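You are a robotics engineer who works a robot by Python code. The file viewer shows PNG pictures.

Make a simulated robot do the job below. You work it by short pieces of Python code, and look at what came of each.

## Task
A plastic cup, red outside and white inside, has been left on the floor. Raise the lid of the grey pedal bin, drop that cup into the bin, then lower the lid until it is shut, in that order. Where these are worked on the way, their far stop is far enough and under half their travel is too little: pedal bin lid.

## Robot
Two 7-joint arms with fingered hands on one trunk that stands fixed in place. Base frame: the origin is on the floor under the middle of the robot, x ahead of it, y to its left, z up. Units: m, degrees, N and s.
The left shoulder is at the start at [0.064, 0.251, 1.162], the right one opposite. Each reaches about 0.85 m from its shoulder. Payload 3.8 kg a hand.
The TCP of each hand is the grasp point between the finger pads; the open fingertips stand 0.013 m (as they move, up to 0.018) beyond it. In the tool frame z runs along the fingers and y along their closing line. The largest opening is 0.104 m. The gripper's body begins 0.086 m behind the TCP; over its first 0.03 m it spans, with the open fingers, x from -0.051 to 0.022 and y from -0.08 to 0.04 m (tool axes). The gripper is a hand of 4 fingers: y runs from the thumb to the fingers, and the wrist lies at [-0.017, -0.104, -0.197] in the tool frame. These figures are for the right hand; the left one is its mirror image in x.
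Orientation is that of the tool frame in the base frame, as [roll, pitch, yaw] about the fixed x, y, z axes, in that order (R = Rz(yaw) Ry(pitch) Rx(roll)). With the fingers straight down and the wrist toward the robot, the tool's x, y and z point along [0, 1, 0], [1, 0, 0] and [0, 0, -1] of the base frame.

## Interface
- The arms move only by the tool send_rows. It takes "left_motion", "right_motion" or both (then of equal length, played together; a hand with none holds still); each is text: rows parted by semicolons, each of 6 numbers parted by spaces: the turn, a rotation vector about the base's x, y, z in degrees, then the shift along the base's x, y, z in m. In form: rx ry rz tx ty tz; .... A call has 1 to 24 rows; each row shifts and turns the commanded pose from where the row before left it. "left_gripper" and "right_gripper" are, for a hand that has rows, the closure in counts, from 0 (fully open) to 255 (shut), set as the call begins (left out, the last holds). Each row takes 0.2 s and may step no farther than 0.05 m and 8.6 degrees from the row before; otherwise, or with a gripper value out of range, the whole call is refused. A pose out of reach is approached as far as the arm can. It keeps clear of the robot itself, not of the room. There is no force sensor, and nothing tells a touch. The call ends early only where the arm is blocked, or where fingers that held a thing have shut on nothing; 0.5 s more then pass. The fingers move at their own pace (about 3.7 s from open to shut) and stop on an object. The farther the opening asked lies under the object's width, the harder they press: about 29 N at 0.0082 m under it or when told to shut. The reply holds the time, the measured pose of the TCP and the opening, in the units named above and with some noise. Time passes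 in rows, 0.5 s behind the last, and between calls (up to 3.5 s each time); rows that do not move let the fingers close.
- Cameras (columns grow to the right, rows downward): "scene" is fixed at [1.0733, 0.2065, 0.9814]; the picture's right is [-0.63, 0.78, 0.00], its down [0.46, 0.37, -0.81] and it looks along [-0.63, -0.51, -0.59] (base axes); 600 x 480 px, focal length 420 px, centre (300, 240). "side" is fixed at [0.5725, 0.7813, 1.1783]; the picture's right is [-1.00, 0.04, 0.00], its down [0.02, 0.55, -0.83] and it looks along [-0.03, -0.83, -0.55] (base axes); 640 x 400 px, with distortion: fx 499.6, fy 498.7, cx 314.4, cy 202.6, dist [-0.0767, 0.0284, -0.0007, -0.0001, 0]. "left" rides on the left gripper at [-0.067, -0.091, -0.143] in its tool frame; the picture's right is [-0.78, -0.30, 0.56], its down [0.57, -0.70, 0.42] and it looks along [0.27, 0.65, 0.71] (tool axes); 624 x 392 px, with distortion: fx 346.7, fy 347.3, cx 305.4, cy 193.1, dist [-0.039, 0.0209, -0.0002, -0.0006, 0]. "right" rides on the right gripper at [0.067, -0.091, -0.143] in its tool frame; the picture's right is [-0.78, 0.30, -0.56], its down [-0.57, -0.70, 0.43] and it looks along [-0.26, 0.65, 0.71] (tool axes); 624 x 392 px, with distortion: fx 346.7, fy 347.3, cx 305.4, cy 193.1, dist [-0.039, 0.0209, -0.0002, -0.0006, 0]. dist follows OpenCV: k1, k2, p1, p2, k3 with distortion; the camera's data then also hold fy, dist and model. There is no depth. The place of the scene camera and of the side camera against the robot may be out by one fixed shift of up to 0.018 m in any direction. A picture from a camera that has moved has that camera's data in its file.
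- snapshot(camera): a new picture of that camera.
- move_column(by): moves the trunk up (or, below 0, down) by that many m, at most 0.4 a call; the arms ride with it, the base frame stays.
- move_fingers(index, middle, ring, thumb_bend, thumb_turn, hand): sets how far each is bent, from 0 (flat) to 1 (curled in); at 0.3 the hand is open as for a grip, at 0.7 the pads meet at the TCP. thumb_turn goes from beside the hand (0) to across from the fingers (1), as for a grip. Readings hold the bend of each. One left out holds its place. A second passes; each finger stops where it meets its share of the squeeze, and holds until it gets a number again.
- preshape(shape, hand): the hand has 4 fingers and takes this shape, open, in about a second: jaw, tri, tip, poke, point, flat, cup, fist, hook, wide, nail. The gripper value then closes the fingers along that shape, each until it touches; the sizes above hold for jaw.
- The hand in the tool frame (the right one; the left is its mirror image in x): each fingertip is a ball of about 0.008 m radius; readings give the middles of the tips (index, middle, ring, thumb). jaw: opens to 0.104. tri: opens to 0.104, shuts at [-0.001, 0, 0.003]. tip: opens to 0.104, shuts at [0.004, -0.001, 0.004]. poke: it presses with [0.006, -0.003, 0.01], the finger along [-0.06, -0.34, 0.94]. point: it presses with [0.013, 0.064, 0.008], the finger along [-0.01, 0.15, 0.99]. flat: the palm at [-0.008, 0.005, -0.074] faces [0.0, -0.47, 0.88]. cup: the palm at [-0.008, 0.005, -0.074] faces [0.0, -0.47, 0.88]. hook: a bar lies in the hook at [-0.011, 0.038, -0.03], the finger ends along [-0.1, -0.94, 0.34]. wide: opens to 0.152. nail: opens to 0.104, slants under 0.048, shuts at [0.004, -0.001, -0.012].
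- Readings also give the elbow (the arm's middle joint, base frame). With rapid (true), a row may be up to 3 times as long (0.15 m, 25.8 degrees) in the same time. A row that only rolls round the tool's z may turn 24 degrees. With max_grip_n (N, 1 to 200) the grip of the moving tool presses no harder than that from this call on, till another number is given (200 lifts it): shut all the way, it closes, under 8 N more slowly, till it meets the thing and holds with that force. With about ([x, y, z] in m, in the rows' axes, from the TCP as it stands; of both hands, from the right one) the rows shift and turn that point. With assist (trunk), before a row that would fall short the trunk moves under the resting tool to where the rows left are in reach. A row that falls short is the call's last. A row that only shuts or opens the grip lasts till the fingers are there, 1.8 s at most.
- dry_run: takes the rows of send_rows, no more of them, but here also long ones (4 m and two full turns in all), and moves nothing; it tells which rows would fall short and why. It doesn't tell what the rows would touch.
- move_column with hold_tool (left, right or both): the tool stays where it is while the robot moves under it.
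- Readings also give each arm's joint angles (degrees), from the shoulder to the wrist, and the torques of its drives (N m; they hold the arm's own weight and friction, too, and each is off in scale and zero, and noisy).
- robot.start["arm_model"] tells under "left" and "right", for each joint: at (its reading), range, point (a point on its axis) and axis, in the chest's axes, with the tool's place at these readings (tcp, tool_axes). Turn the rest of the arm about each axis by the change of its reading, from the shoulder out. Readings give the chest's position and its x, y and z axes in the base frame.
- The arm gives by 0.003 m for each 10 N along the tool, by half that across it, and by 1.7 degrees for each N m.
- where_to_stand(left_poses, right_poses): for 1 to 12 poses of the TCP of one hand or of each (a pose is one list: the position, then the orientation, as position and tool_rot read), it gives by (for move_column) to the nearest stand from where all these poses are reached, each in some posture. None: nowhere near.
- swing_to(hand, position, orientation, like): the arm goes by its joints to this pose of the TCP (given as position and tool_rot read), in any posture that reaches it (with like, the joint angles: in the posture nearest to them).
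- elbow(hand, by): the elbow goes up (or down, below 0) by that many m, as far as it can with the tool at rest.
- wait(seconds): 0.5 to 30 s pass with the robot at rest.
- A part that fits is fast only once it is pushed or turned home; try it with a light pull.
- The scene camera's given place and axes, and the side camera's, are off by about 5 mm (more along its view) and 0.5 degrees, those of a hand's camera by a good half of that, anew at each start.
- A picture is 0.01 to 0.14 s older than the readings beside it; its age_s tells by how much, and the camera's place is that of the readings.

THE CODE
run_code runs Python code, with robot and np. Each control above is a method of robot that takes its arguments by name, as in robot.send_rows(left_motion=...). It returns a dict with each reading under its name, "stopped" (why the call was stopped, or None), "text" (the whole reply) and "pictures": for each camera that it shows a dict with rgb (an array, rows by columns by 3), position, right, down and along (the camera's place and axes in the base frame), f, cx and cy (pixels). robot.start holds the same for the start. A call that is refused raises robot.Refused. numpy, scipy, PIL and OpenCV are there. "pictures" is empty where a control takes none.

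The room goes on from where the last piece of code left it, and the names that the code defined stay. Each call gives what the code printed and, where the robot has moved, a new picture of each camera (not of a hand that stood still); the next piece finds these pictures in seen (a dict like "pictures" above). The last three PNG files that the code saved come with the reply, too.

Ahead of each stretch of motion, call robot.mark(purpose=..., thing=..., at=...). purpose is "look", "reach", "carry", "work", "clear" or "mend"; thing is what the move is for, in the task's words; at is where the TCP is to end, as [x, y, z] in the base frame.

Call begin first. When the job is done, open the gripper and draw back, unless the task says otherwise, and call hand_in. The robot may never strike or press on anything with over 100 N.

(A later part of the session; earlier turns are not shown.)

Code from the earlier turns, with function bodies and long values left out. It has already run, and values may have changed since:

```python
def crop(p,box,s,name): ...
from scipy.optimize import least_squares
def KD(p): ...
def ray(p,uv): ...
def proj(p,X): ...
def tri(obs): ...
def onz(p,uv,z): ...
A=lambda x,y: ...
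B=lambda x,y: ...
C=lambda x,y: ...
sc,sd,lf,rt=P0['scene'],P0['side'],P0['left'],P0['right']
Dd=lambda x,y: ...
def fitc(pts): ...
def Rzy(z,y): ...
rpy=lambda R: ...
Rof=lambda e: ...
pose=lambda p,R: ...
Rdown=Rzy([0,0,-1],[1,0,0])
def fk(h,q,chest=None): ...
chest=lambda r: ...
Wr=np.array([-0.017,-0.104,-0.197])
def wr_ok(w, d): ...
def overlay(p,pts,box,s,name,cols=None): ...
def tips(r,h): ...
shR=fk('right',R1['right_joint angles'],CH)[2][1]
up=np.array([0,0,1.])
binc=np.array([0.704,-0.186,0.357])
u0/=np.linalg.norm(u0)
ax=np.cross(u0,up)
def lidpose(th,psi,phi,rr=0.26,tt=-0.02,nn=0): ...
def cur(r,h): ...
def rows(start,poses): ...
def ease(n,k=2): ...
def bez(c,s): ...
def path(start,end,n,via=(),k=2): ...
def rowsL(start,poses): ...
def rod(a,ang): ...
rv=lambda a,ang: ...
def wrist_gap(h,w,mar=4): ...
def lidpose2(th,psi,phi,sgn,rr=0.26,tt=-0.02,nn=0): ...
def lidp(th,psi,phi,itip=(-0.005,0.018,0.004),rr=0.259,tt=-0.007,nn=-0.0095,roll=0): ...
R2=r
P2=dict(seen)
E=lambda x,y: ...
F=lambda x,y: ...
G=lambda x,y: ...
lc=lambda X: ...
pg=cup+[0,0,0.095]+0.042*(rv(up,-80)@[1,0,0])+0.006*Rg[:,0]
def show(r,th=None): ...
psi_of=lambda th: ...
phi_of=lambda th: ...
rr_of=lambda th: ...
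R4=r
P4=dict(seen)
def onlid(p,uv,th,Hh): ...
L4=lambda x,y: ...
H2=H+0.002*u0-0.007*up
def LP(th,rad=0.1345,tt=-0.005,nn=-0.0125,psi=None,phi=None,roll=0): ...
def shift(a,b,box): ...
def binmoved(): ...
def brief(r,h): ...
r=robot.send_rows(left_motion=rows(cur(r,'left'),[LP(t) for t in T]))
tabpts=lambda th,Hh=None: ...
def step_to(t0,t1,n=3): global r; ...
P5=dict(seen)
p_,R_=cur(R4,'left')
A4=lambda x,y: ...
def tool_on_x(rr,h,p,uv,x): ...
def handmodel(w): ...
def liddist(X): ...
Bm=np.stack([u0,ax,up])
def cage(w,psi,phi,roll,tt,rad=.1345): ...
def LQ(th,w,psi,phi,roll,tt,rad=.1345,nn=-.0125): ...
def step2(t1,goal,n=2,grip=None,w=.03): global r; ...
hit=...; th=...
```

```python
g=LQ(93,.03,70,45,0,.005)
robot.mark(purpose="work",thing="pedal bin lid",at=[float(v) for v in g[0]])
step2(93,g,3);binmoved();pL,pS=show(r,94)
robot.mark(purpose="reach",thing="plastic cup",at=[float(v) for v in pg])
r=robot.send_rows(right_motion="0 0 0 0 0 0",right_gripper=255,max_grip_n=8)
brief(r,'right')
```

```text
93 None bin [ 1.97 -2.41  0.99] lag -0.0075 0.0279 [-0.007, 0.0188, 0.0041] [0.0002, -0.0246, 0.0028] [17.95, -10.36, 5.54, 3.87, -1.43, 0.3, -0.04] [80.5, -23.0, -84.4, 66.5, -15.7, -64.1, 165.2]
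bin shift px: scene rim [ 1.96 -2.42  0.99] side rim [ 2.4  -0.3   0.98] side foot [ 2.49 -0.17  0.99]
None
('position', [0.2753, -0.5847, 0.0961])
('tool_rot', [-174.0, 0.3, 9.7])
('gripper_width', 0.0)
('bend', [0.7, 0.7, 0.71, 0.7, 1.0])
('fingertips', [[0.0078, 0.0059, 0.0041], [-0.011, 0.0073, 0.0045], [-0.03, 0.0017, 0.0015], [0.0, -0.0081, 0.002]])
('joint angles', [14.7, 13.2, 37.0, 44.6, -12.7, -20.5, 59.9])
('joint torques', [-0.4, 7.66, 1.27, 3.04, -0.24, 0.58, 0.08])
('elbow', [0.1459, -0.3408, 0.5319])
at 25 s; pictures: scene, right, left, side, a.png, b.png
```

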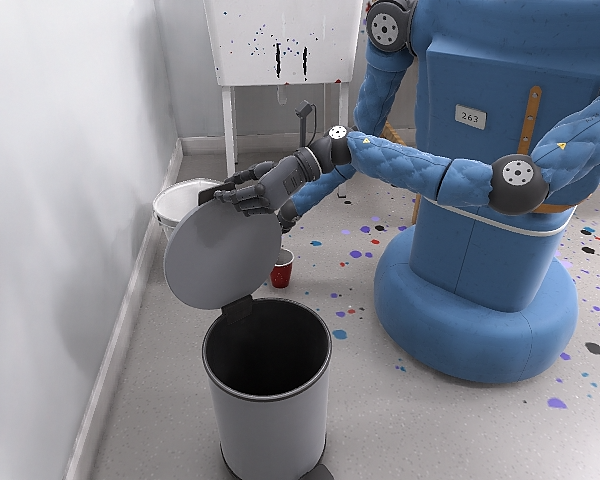

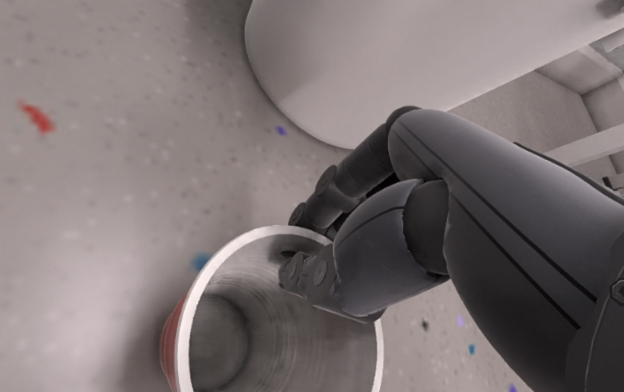

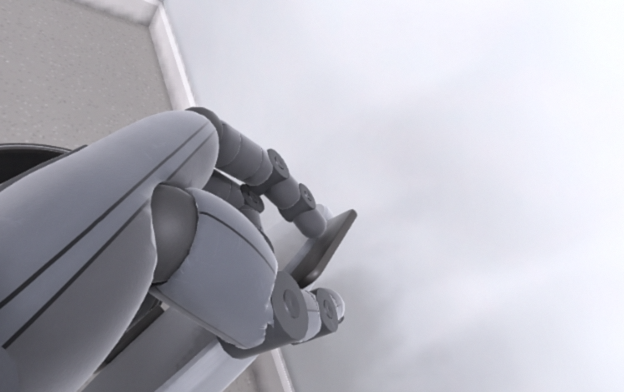

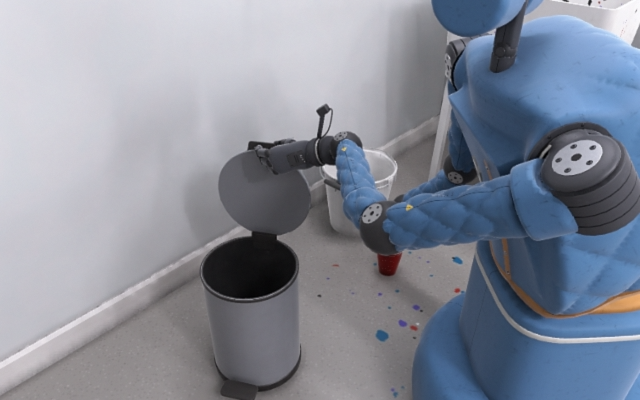

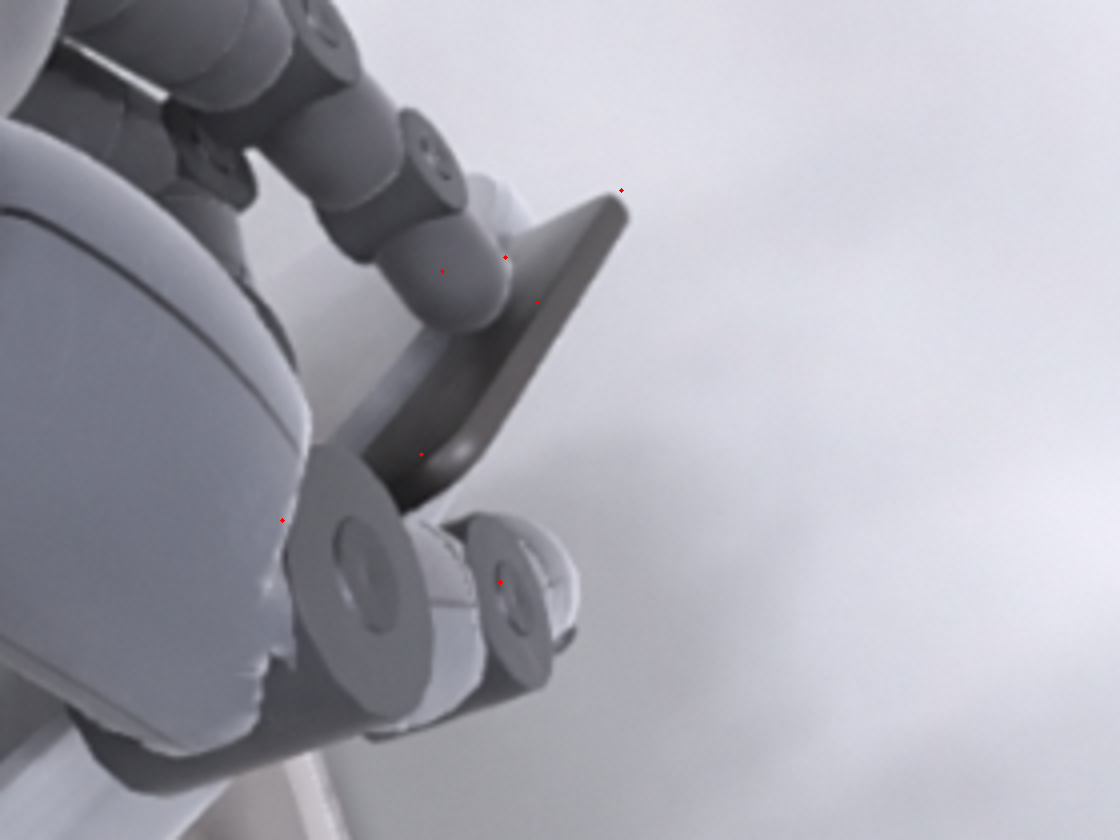

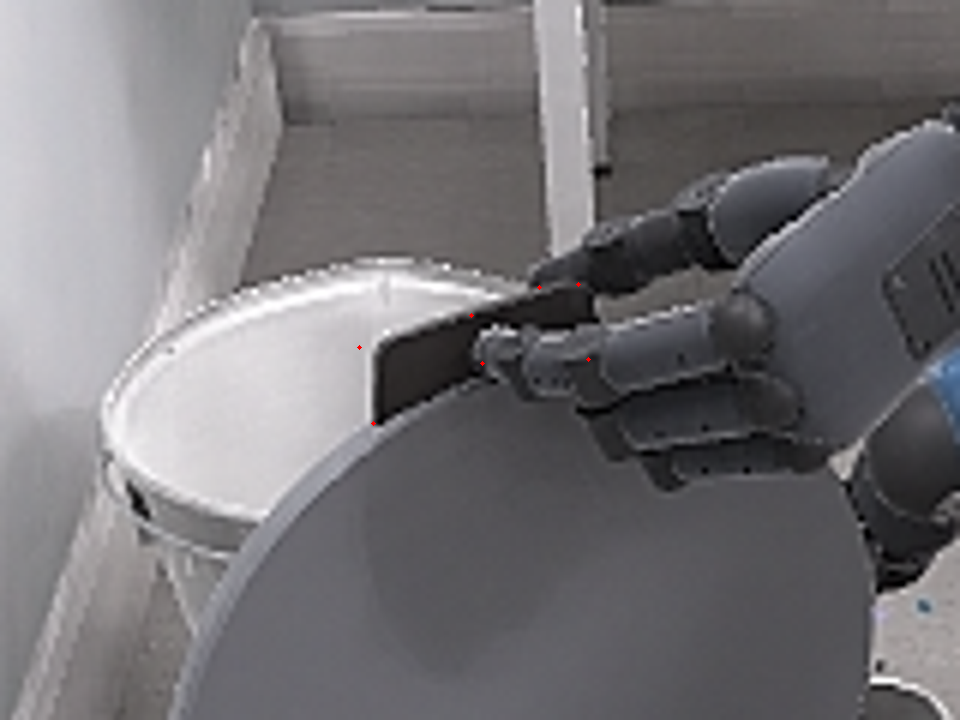

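```python
R6=r;P6=dict(seen)
s_rim=shift(P5['scene'],P6['scene'],(195,365,335,412));d_rim=shift(P5['side'],P6['side'],(194,280,300,312))
d_ped=shift(P5['side'],P6['side'],(212,376,258,399));d_h=shift(P5['side'],P6['side'],(246,230,282,246));s_ped=shift(P5['scene'],P6['scene'],(300,464,335,476))
print(s_rim,d_rim,d_ped,d_h,s_ped)
def res(q):
    mv=lambda X:binc+[q[0],q[1],0]+rv(up,q[2])@(X-binc);o=[]
    for p,X,s,w in((sc,binc,s_rim,[1,1]),(sd,binc,d_rim,[1,1]),(sd,binc+.15*u0-.325*up,d_ped,[1,.3])):
        o+=list((proj(p,mv(X))[0]-proj(p,X)[0]-s[:2])*w)
    return o
q=least_squares(res,[0,0,0.],diff_step=None,x_scale=[.01,.01,1]);print(q.x,q.fun)
QB=q.x
ptsL=fk('left',r['left_joint angles'],chest(r))[2];print(ptsL[[1,3,5]],r['left_position'],r['left_fingertips'])
pR,RR=cur(r,'right')
def rimfit(p,px,x0):
    def f(v):
        n=np.array([v[3],v[4],1]);n/=np.linalg.norm(n);o=[]
        for u in px:
            a,d=ray(p,u);X=a+d*((v[:3]-a)@n)/(d@n);o.append(np.linalg.norm(X-v[:3])-.0462)
        return o+[v[3]*.002,v[4]*.002]
    return least_squares(f,x0).x
crop(P6['right'],(140,170,400,392),4,'a.png');crop(P6['scene'],(240,190,330,300),8,'b.png');crop(P6['side'],(190,130,330,400),4,'c.png')
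```

```text
[ 2.01 -2.38  1.  ] [ 2.39 -0.17  1.  ] [3.79 0.25 0.99] [ 0.28 -0.41  0.98] [ 3.13 -4.52  0.99]
[-0.0063 -0.0008  1.5168] [-0.0271  0.1683  0.1513 -0.0868  0.0045 -0.0653]
[[ 0.1983  0.2503  0.8412]
 [ 0.4253  0.0974  0.6683]
 [ 0.4669 -0.1987  0.6681]] [0.6442, -0.3227, 0.6048] [[-0.0093, 0.0215, 0.0038], [0.0112, -0.0029, -0.0463], [0.0305, -0.0071, -0.0539], [0.0004, -0.0233, 0.0034]]
at 25 s; pictures: a.png, b.png, c.png
```

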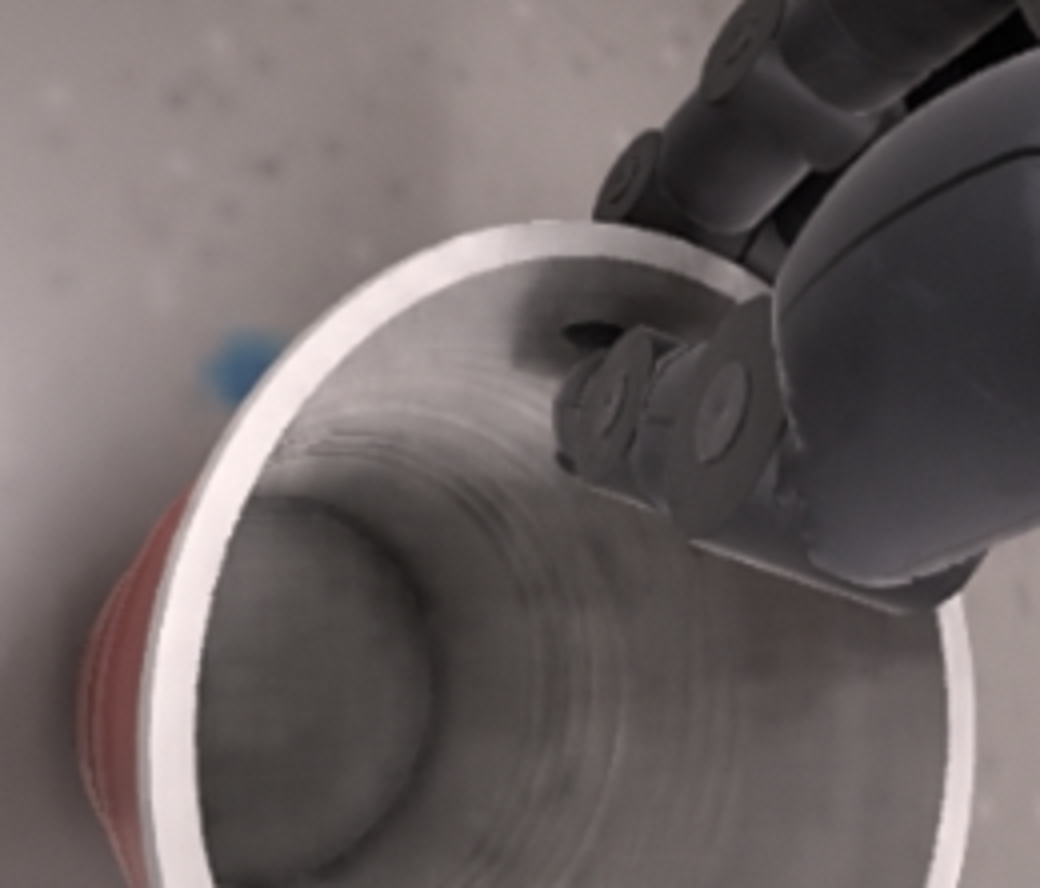

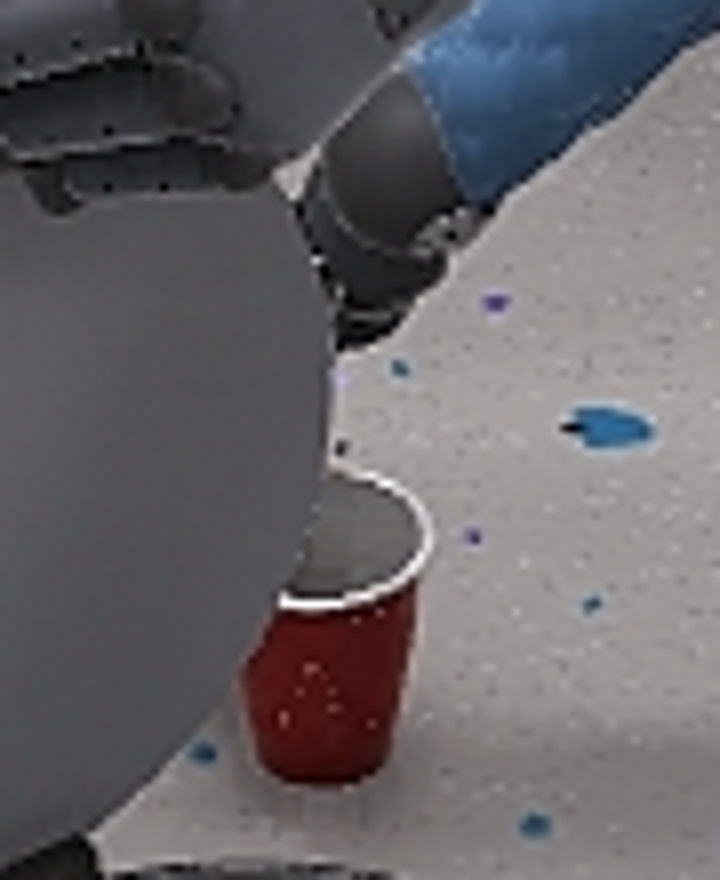

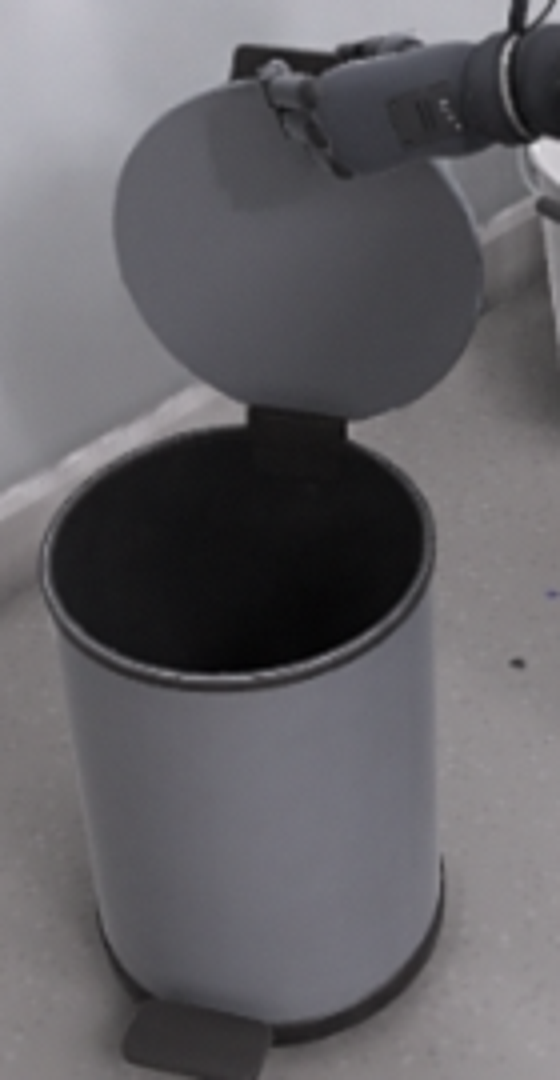

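```python
from scipy.optimize import minimize
from math import comb
binc0,u00=binc.copy(),u0.copy()
binc=binc0+[-0.0063,-0.0003,0];u0=rv(up,2.2)@u00;ax=np.cross(u0,up);H=binc-0.125*u0;H2=H+0.002*u0-0.007*up;Bm=np.stack([u0,ax,up])
ca=np.array([0.03,0.19,0.98]);ca/=np.linalg.norm(ca);crim=np.array([-0.005,-0.043,-0.016])
e1=np.cross(ca,[0,1,0]);e1/=np.linalg.norm(e1);e2=np.cross(ca,e1)
an=np.linspace(0,2*np.pi,10,endpoint=False)
cupP=np.vstack([crim+ca*h+rr*(np.outer(np.cos(an),e1)+np.outer(np.sin(an),e2)) for h,rr in((0,.05),(.057,.039),(.116,.031))])
handS=np.array([[.008,.01,0,.012],[-.032,.01,0,.012],[.01,.032,-.04,.015],[-.036,.032,-.04,.015],[.008,.02,-.082,.02],[-.033,.02,-.082,.02],[-.013,-.015,-.11,.04],[-.017,-.06,-.145,.043],[-.017,-.104,-.197,.046],[.067,-.091,-.143,.03],[0,-.04,-.05,.016]])
SP=np.vstack([np.c_[cupP,np.zeros(len(cupP))],handS])
pLh,RLh=cur(R6,'left');LS=np.c_[(handS[:,:3]*[-1,1,1])@RLh.T+pLh,handS[:,3]]
LS=np.vstack([LS,[[*(ptsL[3]*s+ptsL[5]*(1-s)),.05] for s in np.linspace(0.1,1,7)]])
def clear(p,R):
    X=SP[:,:3]@R.T+p;rad=SP[:,3]
    rho=np.linalg.norm(X[:,:2]-binc[:2],axis=1);db=np.hypot(rho-.119,np.maximum(X[:,2]-.345,0))-.006-rad
    Y=((X-H2)@rv(ax,94.5)+H2-binc)@Bm.T;q=np.c_[np.hypot(Y[:,0],Y[:,1])-.125,np.abs(Y[:,2]-.005)-.015];dl=np.linalg.norm(np.maximum(q,0),axis=1)+np.minimum(q.max(1),0)-rad
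    da=(np.linalg.norm(X[:,None]-LS[None,:,:3],axis=2)-LS[:,3]).min(1)-rad
    q=np.c_[np.linalg.norm(X[:,:2]-[.344,-.841],axis=1)-.15,X[:,2]-.26];dk=np.linalg.norm(np.maximum(q,0),axis=1)-rad
    q=np.c_[np.linalg.norm(X[:,:2],axis=1)-.34,X[:,2]-.22];dba=np.linalg.norm(np.maximum(q,0),axis=1)-rad
    return np.array([db.min(),dl.min(),da.min(),dk.min(),dba.min()]),np.linalg.norm(p+R@Wr-shR)
Ryt=lambda yaw,tilt:rv(up,yaw)@rv([0,1,0],-tilt)@Rdown
pR,RR=cur(R6,'right')
Rend=Ryt(14,28);pend=np.array([*(binc[:2]+[0.003,0.012]),0.352])-Rend@(crim+ca*.05)
v0=np.array([*pR,-80.3,-6]);v1=np.array([*pend,14,28]);print(v1)
SC=np.array([1,1,1,300,300])
def curve(x,N=60):
    c=np.vstack([v0,v0+[0,0,.13,0,0],x.reshape(-1,5)*SC,v1]);n=len(c)-1;t=np.linspace(0,1,N)[:,None]
    return sum(comb(n,i)*t**i*(1-t)**(n-i)*c[i] for i in range(n+1))
def cost(x):
    V=curve(x,44);D=np.diff(V/SC,axis=0);c=np.linalg.norm(D,axis=1).sum()+150*(np.diff(D,axis=0)**2).sum()
    for v in V:
        cl,wd=clear(v[:3],Ryt(*v[3:]));c+=800*(np.maximum([.028,.045,.045,.03,.05]-cl,0)**2).sum()+500*max(.30-wd,0)**2+1e-3*max(v[4]-62,0)**2
    return c
x0=(np.array([[.36,-.42,.40,-20,25],[.44,-.2,.47,35,55],[.56,-.12,.50,25,62],[.72,-.16,.53,14,60]])/SC).ravel()
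o=minimize(cost,x0,method='L-BFGS-B',options={'maxiter':60});print(o.fun)
V=curve(o.x,25)
for v in V:
    R=Ryt(*v[3:]);print(v.round(3),*[np.round(a,3) for a in clear(v[:3],R)],(v[:3]+R@Wr).round(3),round((cupP@R.T+v[:3])[:,2].min(),3))
```

```text
[ 0.7135 -0.1675  0.3969 14.     28.    ]
2.3121723571639716
[  0.275  -0.585   0.096 -80.3    -6.   ] [0.329 0.305 0.433 0.064 0.191] 0.597 [ 0.245 -0.506  0.303] -0.002
[  0.279  -0.579   0.126 -79.652  -5.197] [0.321 0.286 0.407 0.07  0.196] 0.568 [ 0.247 -0.497  0.332] 0.027
[  0.288  -0.562   0.153 -77.838  -3.076] [0.303 0.26  0.376 0.086 0.193] 0.538 [ 0.251 -0.474  0.355] 0.052
[  0.3    -0.538   0.177 -75.052  -0.022] [0.278 0.231 0.342 0.107 0.184] 0.508 [ 0.257 -0.442  0.374] 0.073
[  0.315  -0.509   0.2   -71.484   3.641] [0.252 0.202 0.308 0.133 0.166] 0.481 [ 0.262 -0.404  0.39 ] 0.093
[  0.332  -0.476   0.222 -67.317   7.646] [0.228 0.18  0.277 0.164 0.148] 0.456 [ 0.266 -0.363  0.404] 0.113
[  0.348  -0.442   0.245 -62.729  11.788] [0.21  0.168 0.25  0.199 0.132] 0.436 [ 0.268 -0.324  0.417] 0.133
[  0.365  -0.408   0.268 -57.892  15.916] [0.2   0.167 0.229 0.238 0.121] 0.419 [ 0.269 -0.287  0.429] 0.155
[  0.381  -0.375   0.292 -52.966  19.932] [0.197 0.159 0.213 0.278 0.116] 0.405 [ 0.268 -0.254  0.442] 0.177
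[  0.396  -0.344   0.316 -48.101  23.78 ] [0.182 0.134 0.2   0.306 0.118] 0.393 [ 0.267 -0.225  0.454] 0.201
[  0.41   -0.314   0.34  -43.427  27.442] [0.153 0.11  0.186 0.335 0.125] 0.383 [ 0.265 -0.201  0.467] 0.225
[  0.423  -0.288   0.364 -39.058  30.929] [0.126 0.094 0.16  0.363 0.137] 0.374 [ 0.264 -0.181  0.479] 0.249
[  0.435  -0.264   0.387 -35.081  34.268] [0.101 0.088 0.136 0.39  0.152] 0.366 [ 0.264 -0.164  0.491] 0.273
[  0.447  -0.242   0.409 -31.551  37.488] [0.078 0.085 0.116 0.416 0.167] 0.359 [ 0.265 -0.151  0.502] 0.296
[  0.459  -0.223   0.429 -28.488  40.612] [0.058 0.066 0.097 0.441 0.184] 0.355 [ 0.268 -0.139  0.511] 0.318
[  0.471  -0.206   0.447 -25.868  43.633] [0.046 0.05  0.08  0.465 0.199] 0.353 [ 0.274 -0.13   0.518] 0.337
[  0.484  -0.192   0.462 -23.616  46.506] [0.041 0.045 0.066 0.487 0.214] 0.354 [ 0.281 -0.122  0.522] 0.354
[  0.499  -0.179   0.473 -21.598  49.121] [0.034 0.048 0.056 0.509 0.228] 0.358 [ 0.291 -0.115  0.523] 0.367
[  0.517  -0.169   0.479 -19.612  51.287] [0.027 0.057 0.048 0.528 0.24 ] 0.364 [ 0.305 -0.111  0.521] 0.376
[  0.538  -0.16    0.481 -17.378  52.71 ] [0.028 0.072 0.044 0.542 0.252] 0.373 [ 0.323 -0.11   0.518] 0.379
[  0.562  -0.153   0.477 -14.531  52.967] [0.038 0.08  0.048 0.55  0.248] 0.384 [ 0.345 -0.115  0.513] 0.375
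[  0.591  -0.15    0.468 -10.605  51.484] [0.034 0.079 0.055 0.555 0.248] 0.395 [ 0.373 -0.126  0.509] 0.364
[ 0.626 -0.15   0.451 -5.027 47.509] [0.028 0.08  0.058 0.554 0.257] 0.407 [ 0.41  -0.148  0.508] 0.345
[ 0.666 -0.155  0.428  2.899 40.08 ] [0.026 0.058 0.055 0.53  0.28 ] 0.426 [ 0.461 -0.183  0.512] 0.317
[ 0.713 -0.168  0.397 14.    28.   ] [0.039 0.009 0.027 0.512 0.318] 0.466 [ 0.539 -0.229  0.522] 0.282
at 25 s; pictures: none, as the robot has not moved
```

```python
Rend=Ryt(-12,32);pend=np.array([*(binc[:2]+[0.003,0.010]),0.345])-Rend@(crim+ca*.05);v1=np.array([*pend,-12,32])
o=minimize(cost,o.x,method='L-BFGS-B',options={'maxiter':50});print(o.fun)
V=curve(o.x,300);Ls=np.r_[0,np.cumsum(np.linalg.norm(np.diff(V/SC,axis=0),axis=1))];print(Ls[-1])
at=lambda s:np.array([np.interp(s*Ls[-1],Ls,V[:,i]) for i in range(5)])
W=[at(s) for s in ease(24,2)]
for v in W:
    R=Ryt(*v[3:]);print(v.round(3),*[np.round(a,3) for a in clear(v[:3],R)],(v[:3]+R@Wr).round(3),round((cupP@R.T+v[:3])[:,2].min(),3))
PC=[(v[:3],Ryt(*v[3:])) for v in W]
print(robot.dry_run(right_motion=rows(cur(r,'right'),PC))['text'])
```

```text
0.9561735571603672
0.9279781135481227
[  0.276  -0.583   0.11  -80.11   -5.855] [0.327 0.298 0.422 0.065 0.195] 0.584 [ 0.245 -0.504  0.317] 0.012
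[  0.281  -0.575   0.135 -78.745  -4.815] [0.317 0.279 0.398 0.073 0.197] 0.558 [ 0.247 -0.492  0.34 ] 0.036
[  0.294  -0.552   0.165 -75.422  -2.274] [0.293 0.247 0.361 0.094 0.192] 0.523 [ 0.253 -0.463  0.366] 0.064
[  0.309  -0.526   0.19  -71.635   0.676] [0.268 0.217 0.326 0.116 0.177] 0.493 [ 0.259 -0.43   0.386] 0.086
[  0.324  -0.498   0.212 -67.748   3.792] [0.245 0.193 0.295 0.141 0.162] 0.467 [ 0.264 -0.396  0.402] 0.105
[  0.339  -0.469   0.233 -63.873   7.02 ] [0.226 0.175 0.267 0.169 0.147] 0.444 [ 0.267 -0.362  0.416] 0.124
[  0.353  -0.44    0.254 -60.054  10.352] [0.211 0.164 0.242 0.201 0.135] 0.425 [ 0.27  -0.329  0.429] 0.143
[  0.368  -0.411   0.275 -56.31   13.797] [0.202 0.162 0.221 0.235 0.127] 0.408 [ 0.272 -0.297  0.442] 0.162
[  0.382  -0.382   0.296 -52.652  17.37 ] [0.198 0.158 0.204 0.271 0.124] 0.395 [ 0.272 -0.266  0.453] 0.182
[  0.395  -0.353   0.318 -49.086  21.091] [0.188 0.134 0.191 0.3   0.124] 0.384 [ 0.272 -0.237  0.464] 0.203
[  0.408  -0.324   0.34  -45.611  24.981] [0.161 0.112 0.179 0.327 0.129] 0.376 [ 0.272 -0.209  0.474] 0.225
[  0.42   -0.295   0.362 -42.224  29.063] [0.134 0.094 0.16  0.355 0.138] 0.37 [ 0.271 -0.183  0.484] 0.247
[  0.433  -0.268   0.385 -38.913  33.359] [0.107 0.088 0.136 0.385 0.15 ] 0.367 [ 0.27  -0.158  0.493] 0.271
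[  0.445  -0.241   0.409 -35.657  37.885] [0.08  0.086 0.116 0.415 0.165] 0.366 [ 0.27  -0.136  0.5  ] 0.296
[  0.459  -0.215   0.433 -32.41   42.631] [0.056 0.063 0.095 0.446 0.183] 0.367 [ 0.273 -0.117  0.507] 0.322
[  0.477  -0.192   0.456 -29.083  47.469] [0.042 0.048 0.074 0.479 0.204] 0.37 [ 0.281 -0.102  0.512] 0.349
[  0.504  -0.174   0.475 -25.57   51.635] [0.031 0.047 0.055 0.512 0.23 ] 0.374 [ 0.299 -0.095  0.516] 0.371
[  0.543  -0.168   0.481 -22.326  52.7  ] [0.028 0.06  0.044 0.535 0.251] 0.381 [ 0.334 -0.1    0.517] 0.378
[  0.583  -0.171   0.473 -19.891  50.437] [0.039 0.067 0.045 0.542 0.256] 0.391 [ 0.372 -0.112  0.518] 0.368
[  0.619  -0.175   0.458 -17.868  46.615] [0.033 0.064 0.047 0.543 0.264] 0.406 [ 0.41  -0.125  0.517] 0.35
[  0.653  -0.177   0.439 -15.963  42.042] [0.032 0.067 0.049 0.546 0.276] 0.425 [ 0.447 -0.136  0.515] 0.328
[  0.684  -0.178   0.416 -14.033  37.087] [0.029 0.072 0.058 0.551 0.289] 0.449 [ 0.484 -0.145  0.511] 0.304
[  0.703  -0.176   0.4   -12.692  33.696] [0.036 0.075 0.066 0.556 0.297] 0.467 [ 0.508 -0.15   0.506] 0.286
[  0.712  -0.175   0.391 -12.     32.   ] [0.041 0.077 0.067 0.559 0.301] 0.477 [ 0.52  -0.152  0.503] 0.276
every row is in reach
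right fingertips at the last pose, as now bent (base frame): [[0.721, -0.17, 0.389], [0.719, -0.188, 0.39], [0.709, -0.205, 0.39], [0.707, -0.174, 0.384]]
at 25 s; pictures: scene, side
```

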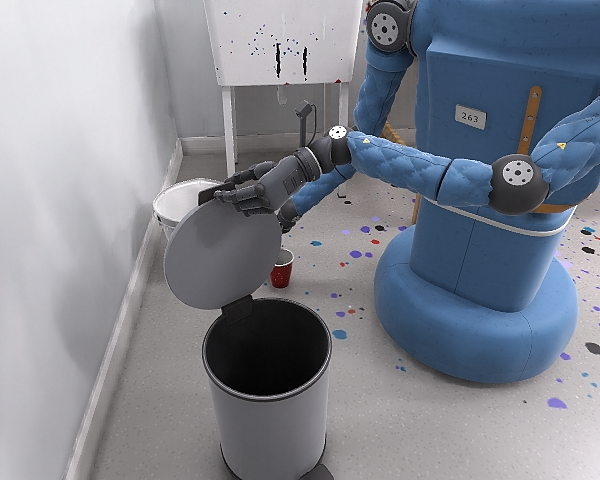

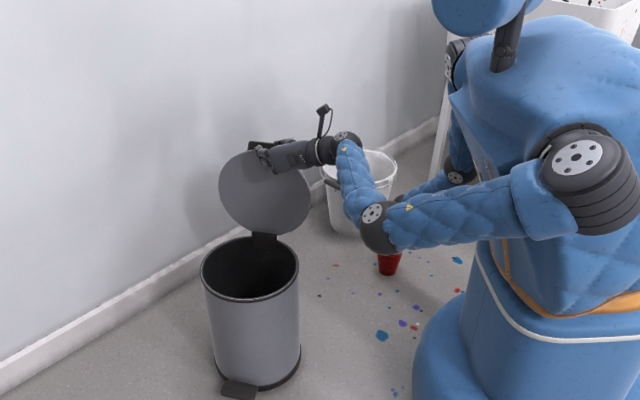

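```python
robot.mark(purpose="carry",thing="plastic cup",at=[float(v) for v in pend])
s1=0.62
PC=[(v[:3],Ryt(*v[3:])) for v in [at(s*s1) for s in ease(15,2)]]
r=robot.send_rows(right_motion=rows(cur(r,'right'),PC))
print(PC[-1][0]);brief(r,'right');print(r['left_position'],r['chest position']);binmoved()
p_,R_=cur(r,'right');X=cupP@R_.T+p_
overlay(robot.snapshot(camera='scene')['pictures']['scene'],X,(260,160,440,330),5,'a.png')
overlay(robot.snapshot(camera='side')['pictures']['side'],X,(290,170,450,310),6,'b.png')
```

```text
[ 0.454  -0.2243  0.424 ]
None
('position', [0.4551, -0.2254, 0.4217])
('tool_rot', [138.9, 0.1, 57.1])
('gripper_width', 0.0)
('bend', [0.7, 0.7, 0.71, 0.7, 1.0])
('fingertips', [[0.0078, 0.0059, 0.0041], [-0.011, 0.0073, 0.0045], [-0.03, 0.0017, 0.0015], [0.0, -0.0081, 0.002]])
('joint angles', [-5.0, 13.7, -35.9, 118.9, -88.9, -70.3, 91.9])
('joint torques', [-2.78, -0.18, -0.52, 5.12, -1.31, 0.13, 0.15])
('elbow', [0.042, -0.3105, 0.5606])
[0.6441, -0.3226, 0.6048] [0.1823, -0.001, 0.849]
bin shift px: scene rim [ 1.95 -2.43  0.98] side rim [ 2.52 -0.32  0.98] side foot [ 2.49 -0.14  0.98]
at 29 s; pictures: scene, right, side, a.png, b.png
```

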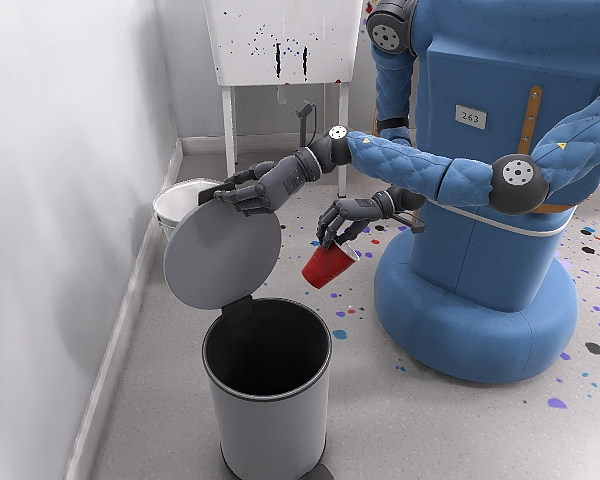

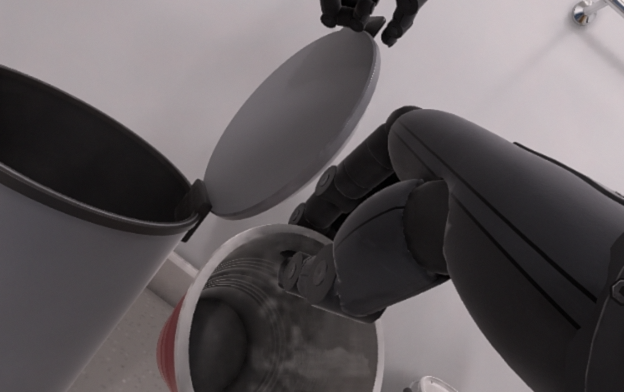

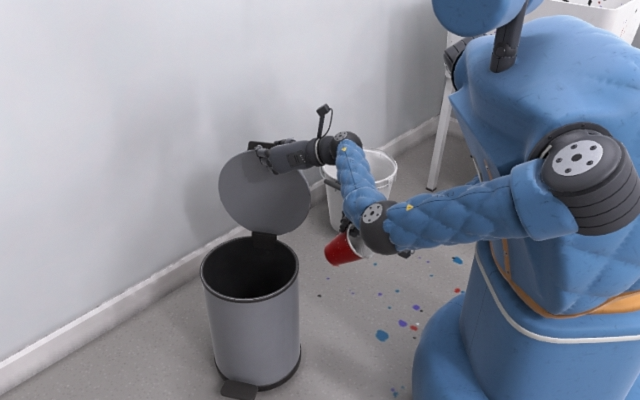

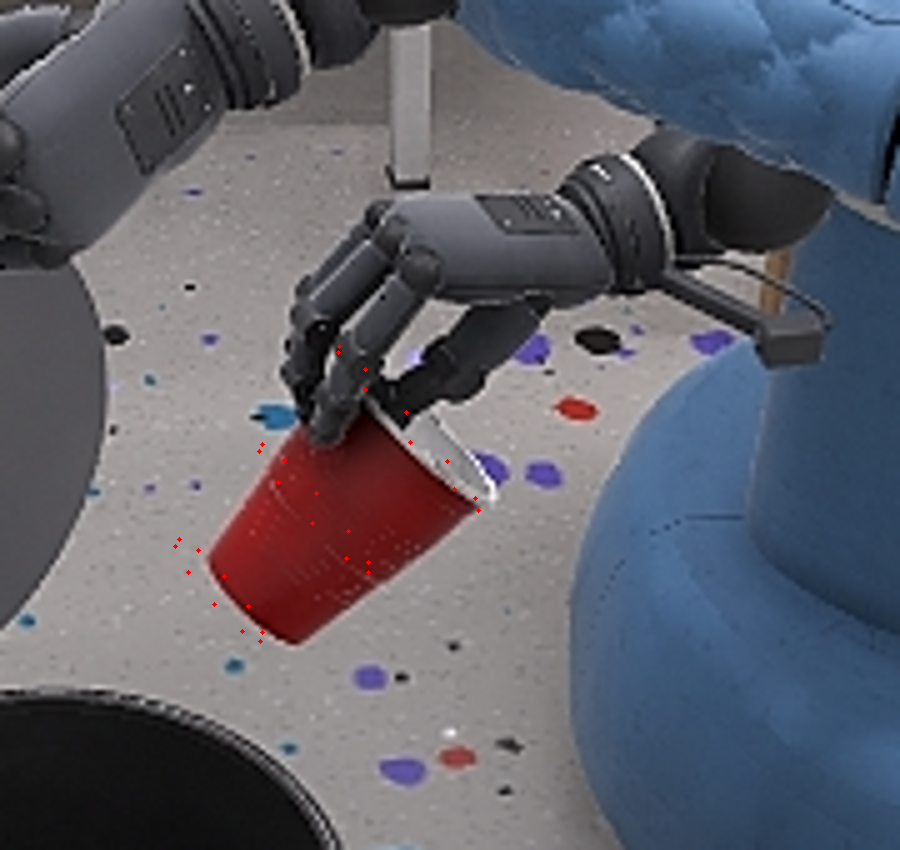

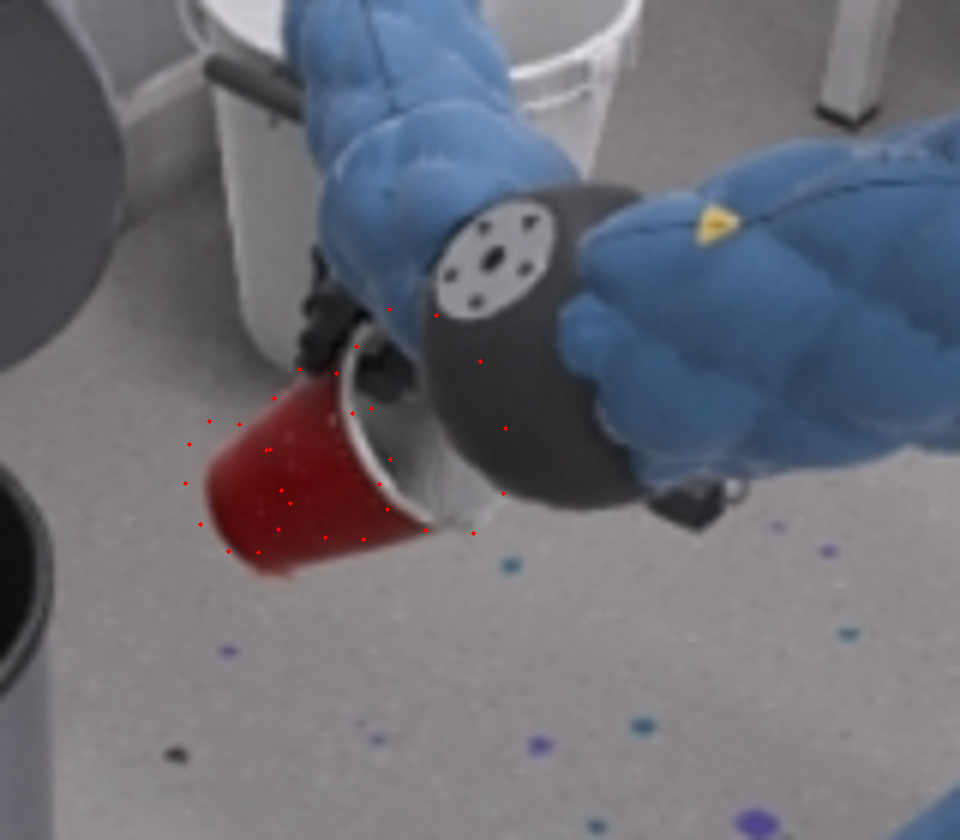

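```python
ss=ease(12,2)
PC=[(v[:3]+[0,0,0.007*np.sin(np.pi*min(1,s)**0.6)],Ryt(*v[3:])) for s,v in [(s,at(s1+s*(1-s1))) for s in ss]]
m=rows(cur(r,'right'),PC);d=robot.dry_run(right_motion=m)['text'];print(d[:200]);assert 'every row' in d
r=robot.send_rows(right_motion=m)
brief(r,'right');print(r['left_position']);binmoved()
```

```text
every row is in reach
right fingertips at the last pose, as now bent (base frame): [[0.721, -0.169, 0.391], [0.718, -0.187, 0.392], [0.708, -0.204, 0.392], [0.707, -0.173, 0.386]]
None
('position', [0.7121, -0.1733, 0.3914])
('tool_rot', [148.1, -0.1, 77.9])
('gripper_width', 0.0)
('bend', [0.7, 0.7, 0.71, 0.7, 1.0])
('fingertips', [[0.0078, 0.0059, 0.0041], [-0.0114, 0.0061, 0.0027], [-0.03, 0.0017, 0.0015], [-0.0002, -0.008, 0.0033]])
('joint angles', [35.4, 12.0, -32.2, 92.0, -46.1, -48.5, 68.0])
('joint torques', [10.56, -1.2, 1.34, 5.69, -1.03, 0.76, 0.15])
('elbow', [0.2601, -0.3035, 0.5271])
[0.6443, -0.3226, 0.6048]
bin shift px: scene rim [ 1.98 -2.3   0.97] side rim [ 2.45 -0.14  0.98] side foot [ 2.53 -0.15  0.98]
at 31 s; pictures: scene, right, side
```

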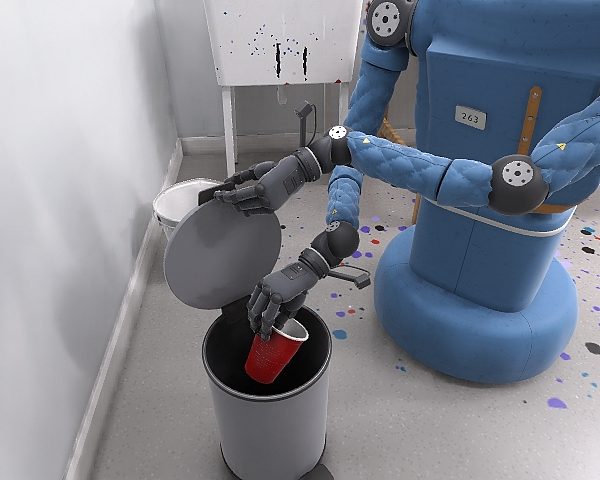

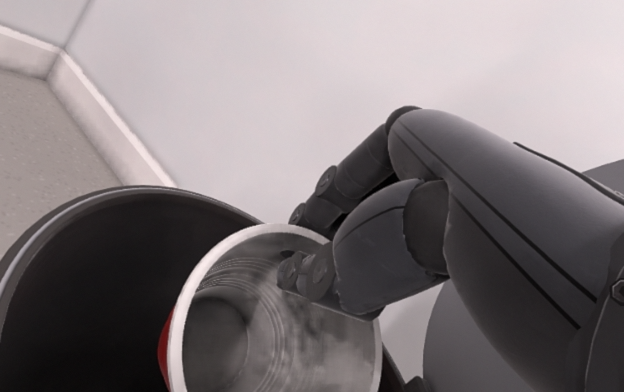

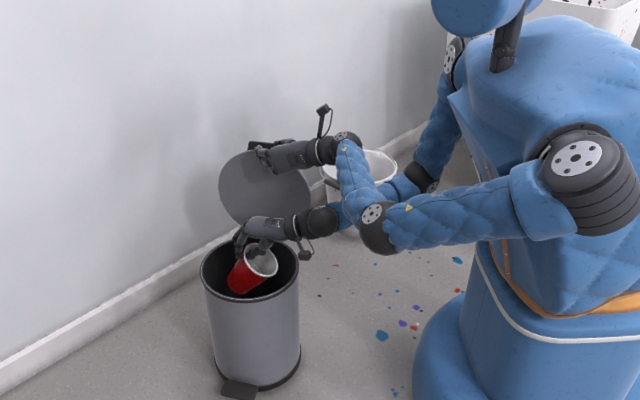

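```python
robot.mark(purpose="clear",thing="plastic cup",at=[0.46,-0.27,0.40])
r=robot.send_rows(right_motion="0 0 0 0 0 0",right_gripper=140)
brief(r,'right');binmoved()
crop(robot.snapshot(camera='scene')['pictures']['scene'],(190,250,360,420),5,'a.png')
```

```text
None
('position', [0.7121, -0.1754, 0.3928])
('tool_rot', [148.1, -0.2, 77.9])
('gripper_width', 0.0462)
('bend', [0.52, 0.52, 0.52, 0.52, 1.0])
('fingertips', [[0.0102, 0.031, 0.0044], [-0.0107, 0.0303, 0.0039], [-0.0318, 0.0324, 0.0001], [-0.0001, -0.0313, 0.0024]])
('joint angles', [35.4, 12.0, -32.2, 92.1, -46.2, -48.5, 68.1])
('joint torques', [10.37, -1.2, 1.3, 5.39, -0.91, 0.62, 0.08])
('elbow', [0.2601, -0.3035, 0.5271])
bin shift px: scene rim [ 1.99 -2.41  0.99] side rim [ 2.46 -0.27  0.98] side foot [ 2.54 -0.18  0.98]
at 33 s; pictures: scene, right, side, a.png
```

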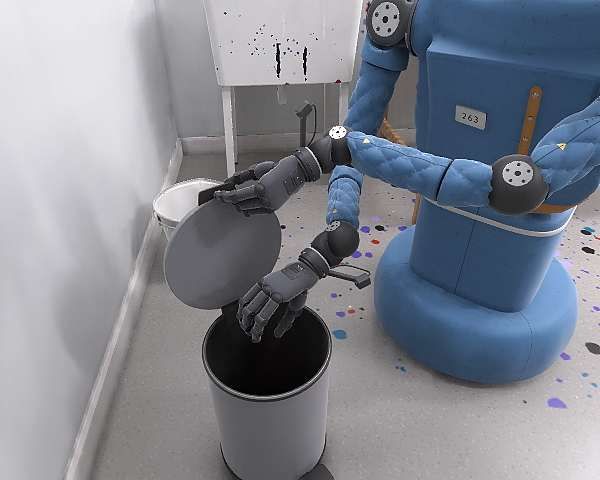

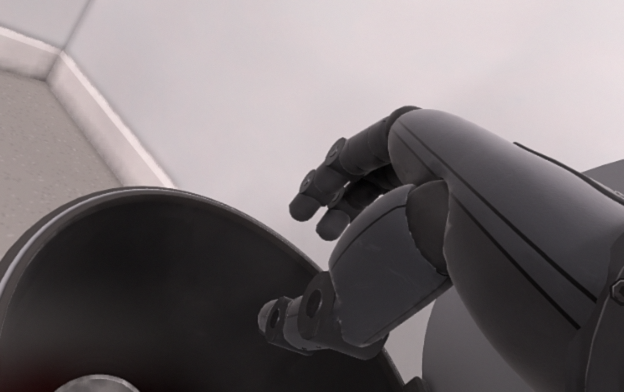

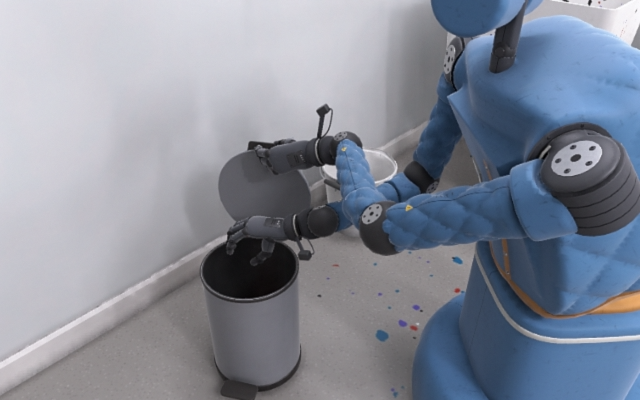

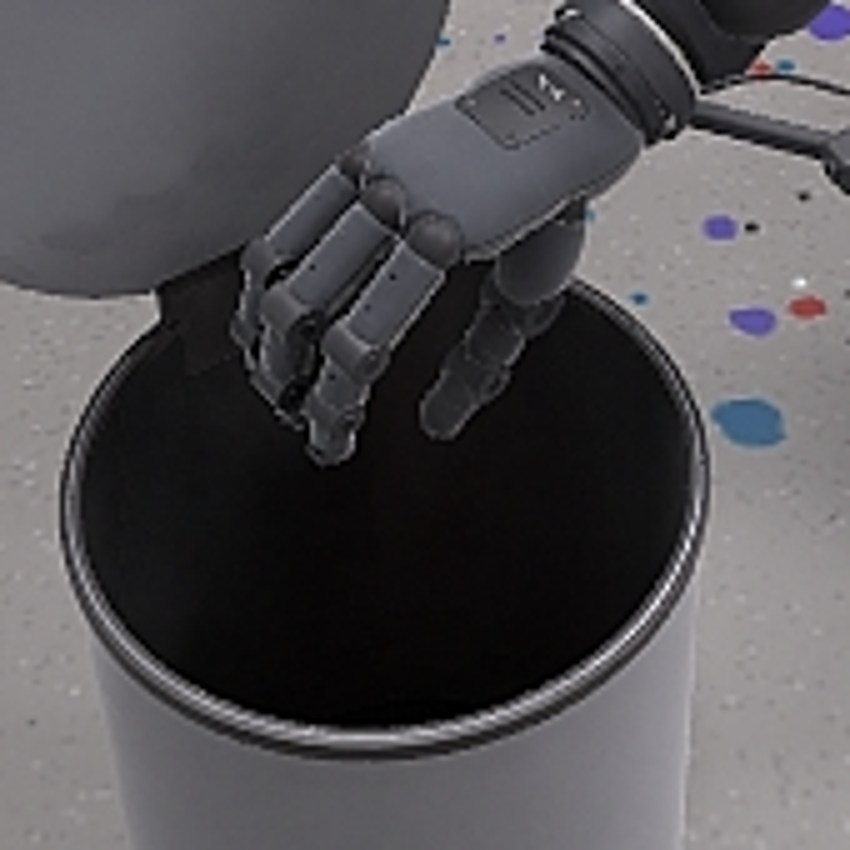

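```python
SP=np.vstack([handS,[[.012,.06,0,.012],[-.035,.06,0,.012],[.012,.06,-.04,.015],[-.037,.06,-.04,.015],[0,-.06,0,.011]]])
goalR=(np.array([0.41,-0.27,0.40]),Ryt(-22,22))
PRb=path(cur(r,'right'),goalR,11,via=[[0.62,-0.16,0.46],[0.46,-0.17,0.44]])
cl=np.array([clear(*p)[0] for p in PRb]);print(cl.min(0))
m=rows(cur(r,'right'),PRb);d=robot.dry_run(right_motion=m)['text'];print(d[:160])
def LD(th,w):
    return LQ(th,w,np.interp(th,[30,93],[45,70]),np.interp(th,[0,28,70,80,93],[0,0,21,30,45]),0,np.interp(th,[30,70,93],[-.004,.002,.010]),rad=np.interp(th,[5,25],[.138,.1355]))
print(LD(93.7,.029)[0],r['left_position'])
T=[93.5-(93.5-70)*s for s in ease(8,2)]
mL=rows(cur(r,'left'),[LD(t,.029) for t in T])
d2=robot.dry_run(left_motion=rowsL(cur(r,'left'),[LD(t,.029) for t in T]+[LD(t,.013) for t in range(65,-3,-5)]))['text'];print(d2[:160])
assert cl.min()>0.02 and 'every row' in d and 'every row' in d2
robot.mark(purpose="clear",thing="plastic cup",at=[float(v) for v in goalR[0]])
r=robot.send_rows(right_motion=m,right_gripper=0);print(r['stopped'],r['right_position'])
assert r['stopped'] is None
robot.mark(purpose="work",thing="pedal bin lid",at=[float(v) for v in LD(-1.5,.013)[0]])
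r=robot.send_rows(left_motion=mL);brief(r,'left');print(LD(70,.029)[0]);binmoved()
pL,pS=show(r,70)
```

```text
[0.0346 0.0194 0.0221 0.3996 0.1737]
every row is in reach
right fingertips at the last pose, as now bent (base frame): [[0.442, -0.271, 0.406], [0.434, -0.29, 0.407], [0.426, -0.31, 0.41], [0.384,
[ 0.649  -0.3249  0.6051] [0.6443, -0.3226, 0.6047]
every row is in reach
left fingertips at the last pose, as now bent (base frame): [[0.733, -0.051, 0.336], [0.691, -0.017, 0.361], [0.671, -0.02, 0.365], [0.725
Traceback (most recent call last):
  File "code33", line 13, in <module>
    assert cl.min()>0.02 and 'every row' in d and 'every row' in d2
           ^^^^^^^^^^^^^^^^^^^^^^^^^^^^^^^^^^^^^^^^^^^^^^^^^^^^^^^^
AssertionError
at 33 s; pictures: scene, side
```

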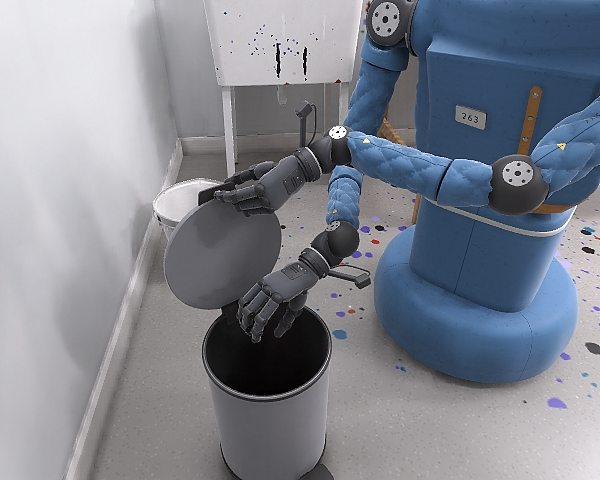

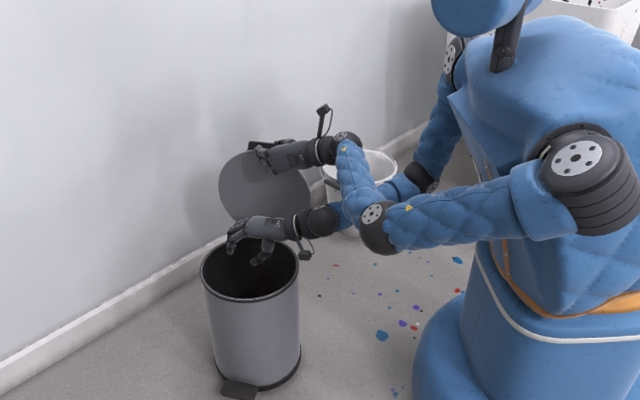

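```python
goalR=(np.array([0.42,-0.23,0.40]),Ryt(-15,32))
PRb=path(cur(r,'right'),goalR,11,via=[[0.63,-0.16,0.455],[0.47,-0.15,0.43]])
cl=np.array([clear(*p)[0] for p in PRb]);print(cl.min(0))
m=rows(cur(r,'right'),PRb);d=robot.dry_run(right_motion=m)['text'];print(d[:160])
assert cl.min()>0.025 and 'every row' in d
robot.mark(purpose="clear",thing="plastic cup",at=[float(v) for v in goalR[0]])
r=robot.send_rows(right_motion=m,right_gripper=0);print(r['stopped'],r['right_position'])
assert r['stopped'] is None
robot.mark(purpose="work",thing="pedal bin lid",at=[float(v) for v in LD(-1.5,.013)[0]])
r=robot.send_rows(left_motion=mL);brief(r,'left');print(LD(70,.029)[0]);binmoved()
pL,pS=show(r,70)
```

```text
[0.0309 0.0412 0.0368 0.4446 0.1622]
every row is in reach
right fingertips at the last pose, as now bent (base frame): [[0.45, -0.227, 0.412], [0.445, -0.247, 0.412], [0.439, -0.267, 0.415], [0.39
None [0.4204, -0.2303, 0.3989]
None
('position', [0.6737, -0.2286, 0.5953])
('tool_rot', [-122.4, 54.9, -164.4])
('gripper_width', 0.0299)
('bend', [0.59, 0.93, 0.95, 0.58, 1.0])
('fingertips', [[-0.0093, 0.0215, 0.0038], [0.0112, -0.0029, -0.0463], [0.0305, -0.0071, -0.0539], [-0.0004, -0.0238, 0.0019]])
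('joint angles', [75.4, -18.5, -73.9, 76.1, -12.9, -83.7, 172.9])
('joint torques', [17.46, -9.25, 4.47, 4.76, -1.52, 0.37, 0.0])
('elbow', [0.4163, 0.12, 0.644])
[ 0.6734 -0.2291  0.5951]
bin shift px: scene rim [ 1.92 -2.4   0.99] side rim [ 2.58 -0.25  0.99] side foot [ 2.38 -0.2   0.99]
at 39 s; pictures: scene, right, left, side, a.png, b.png
```

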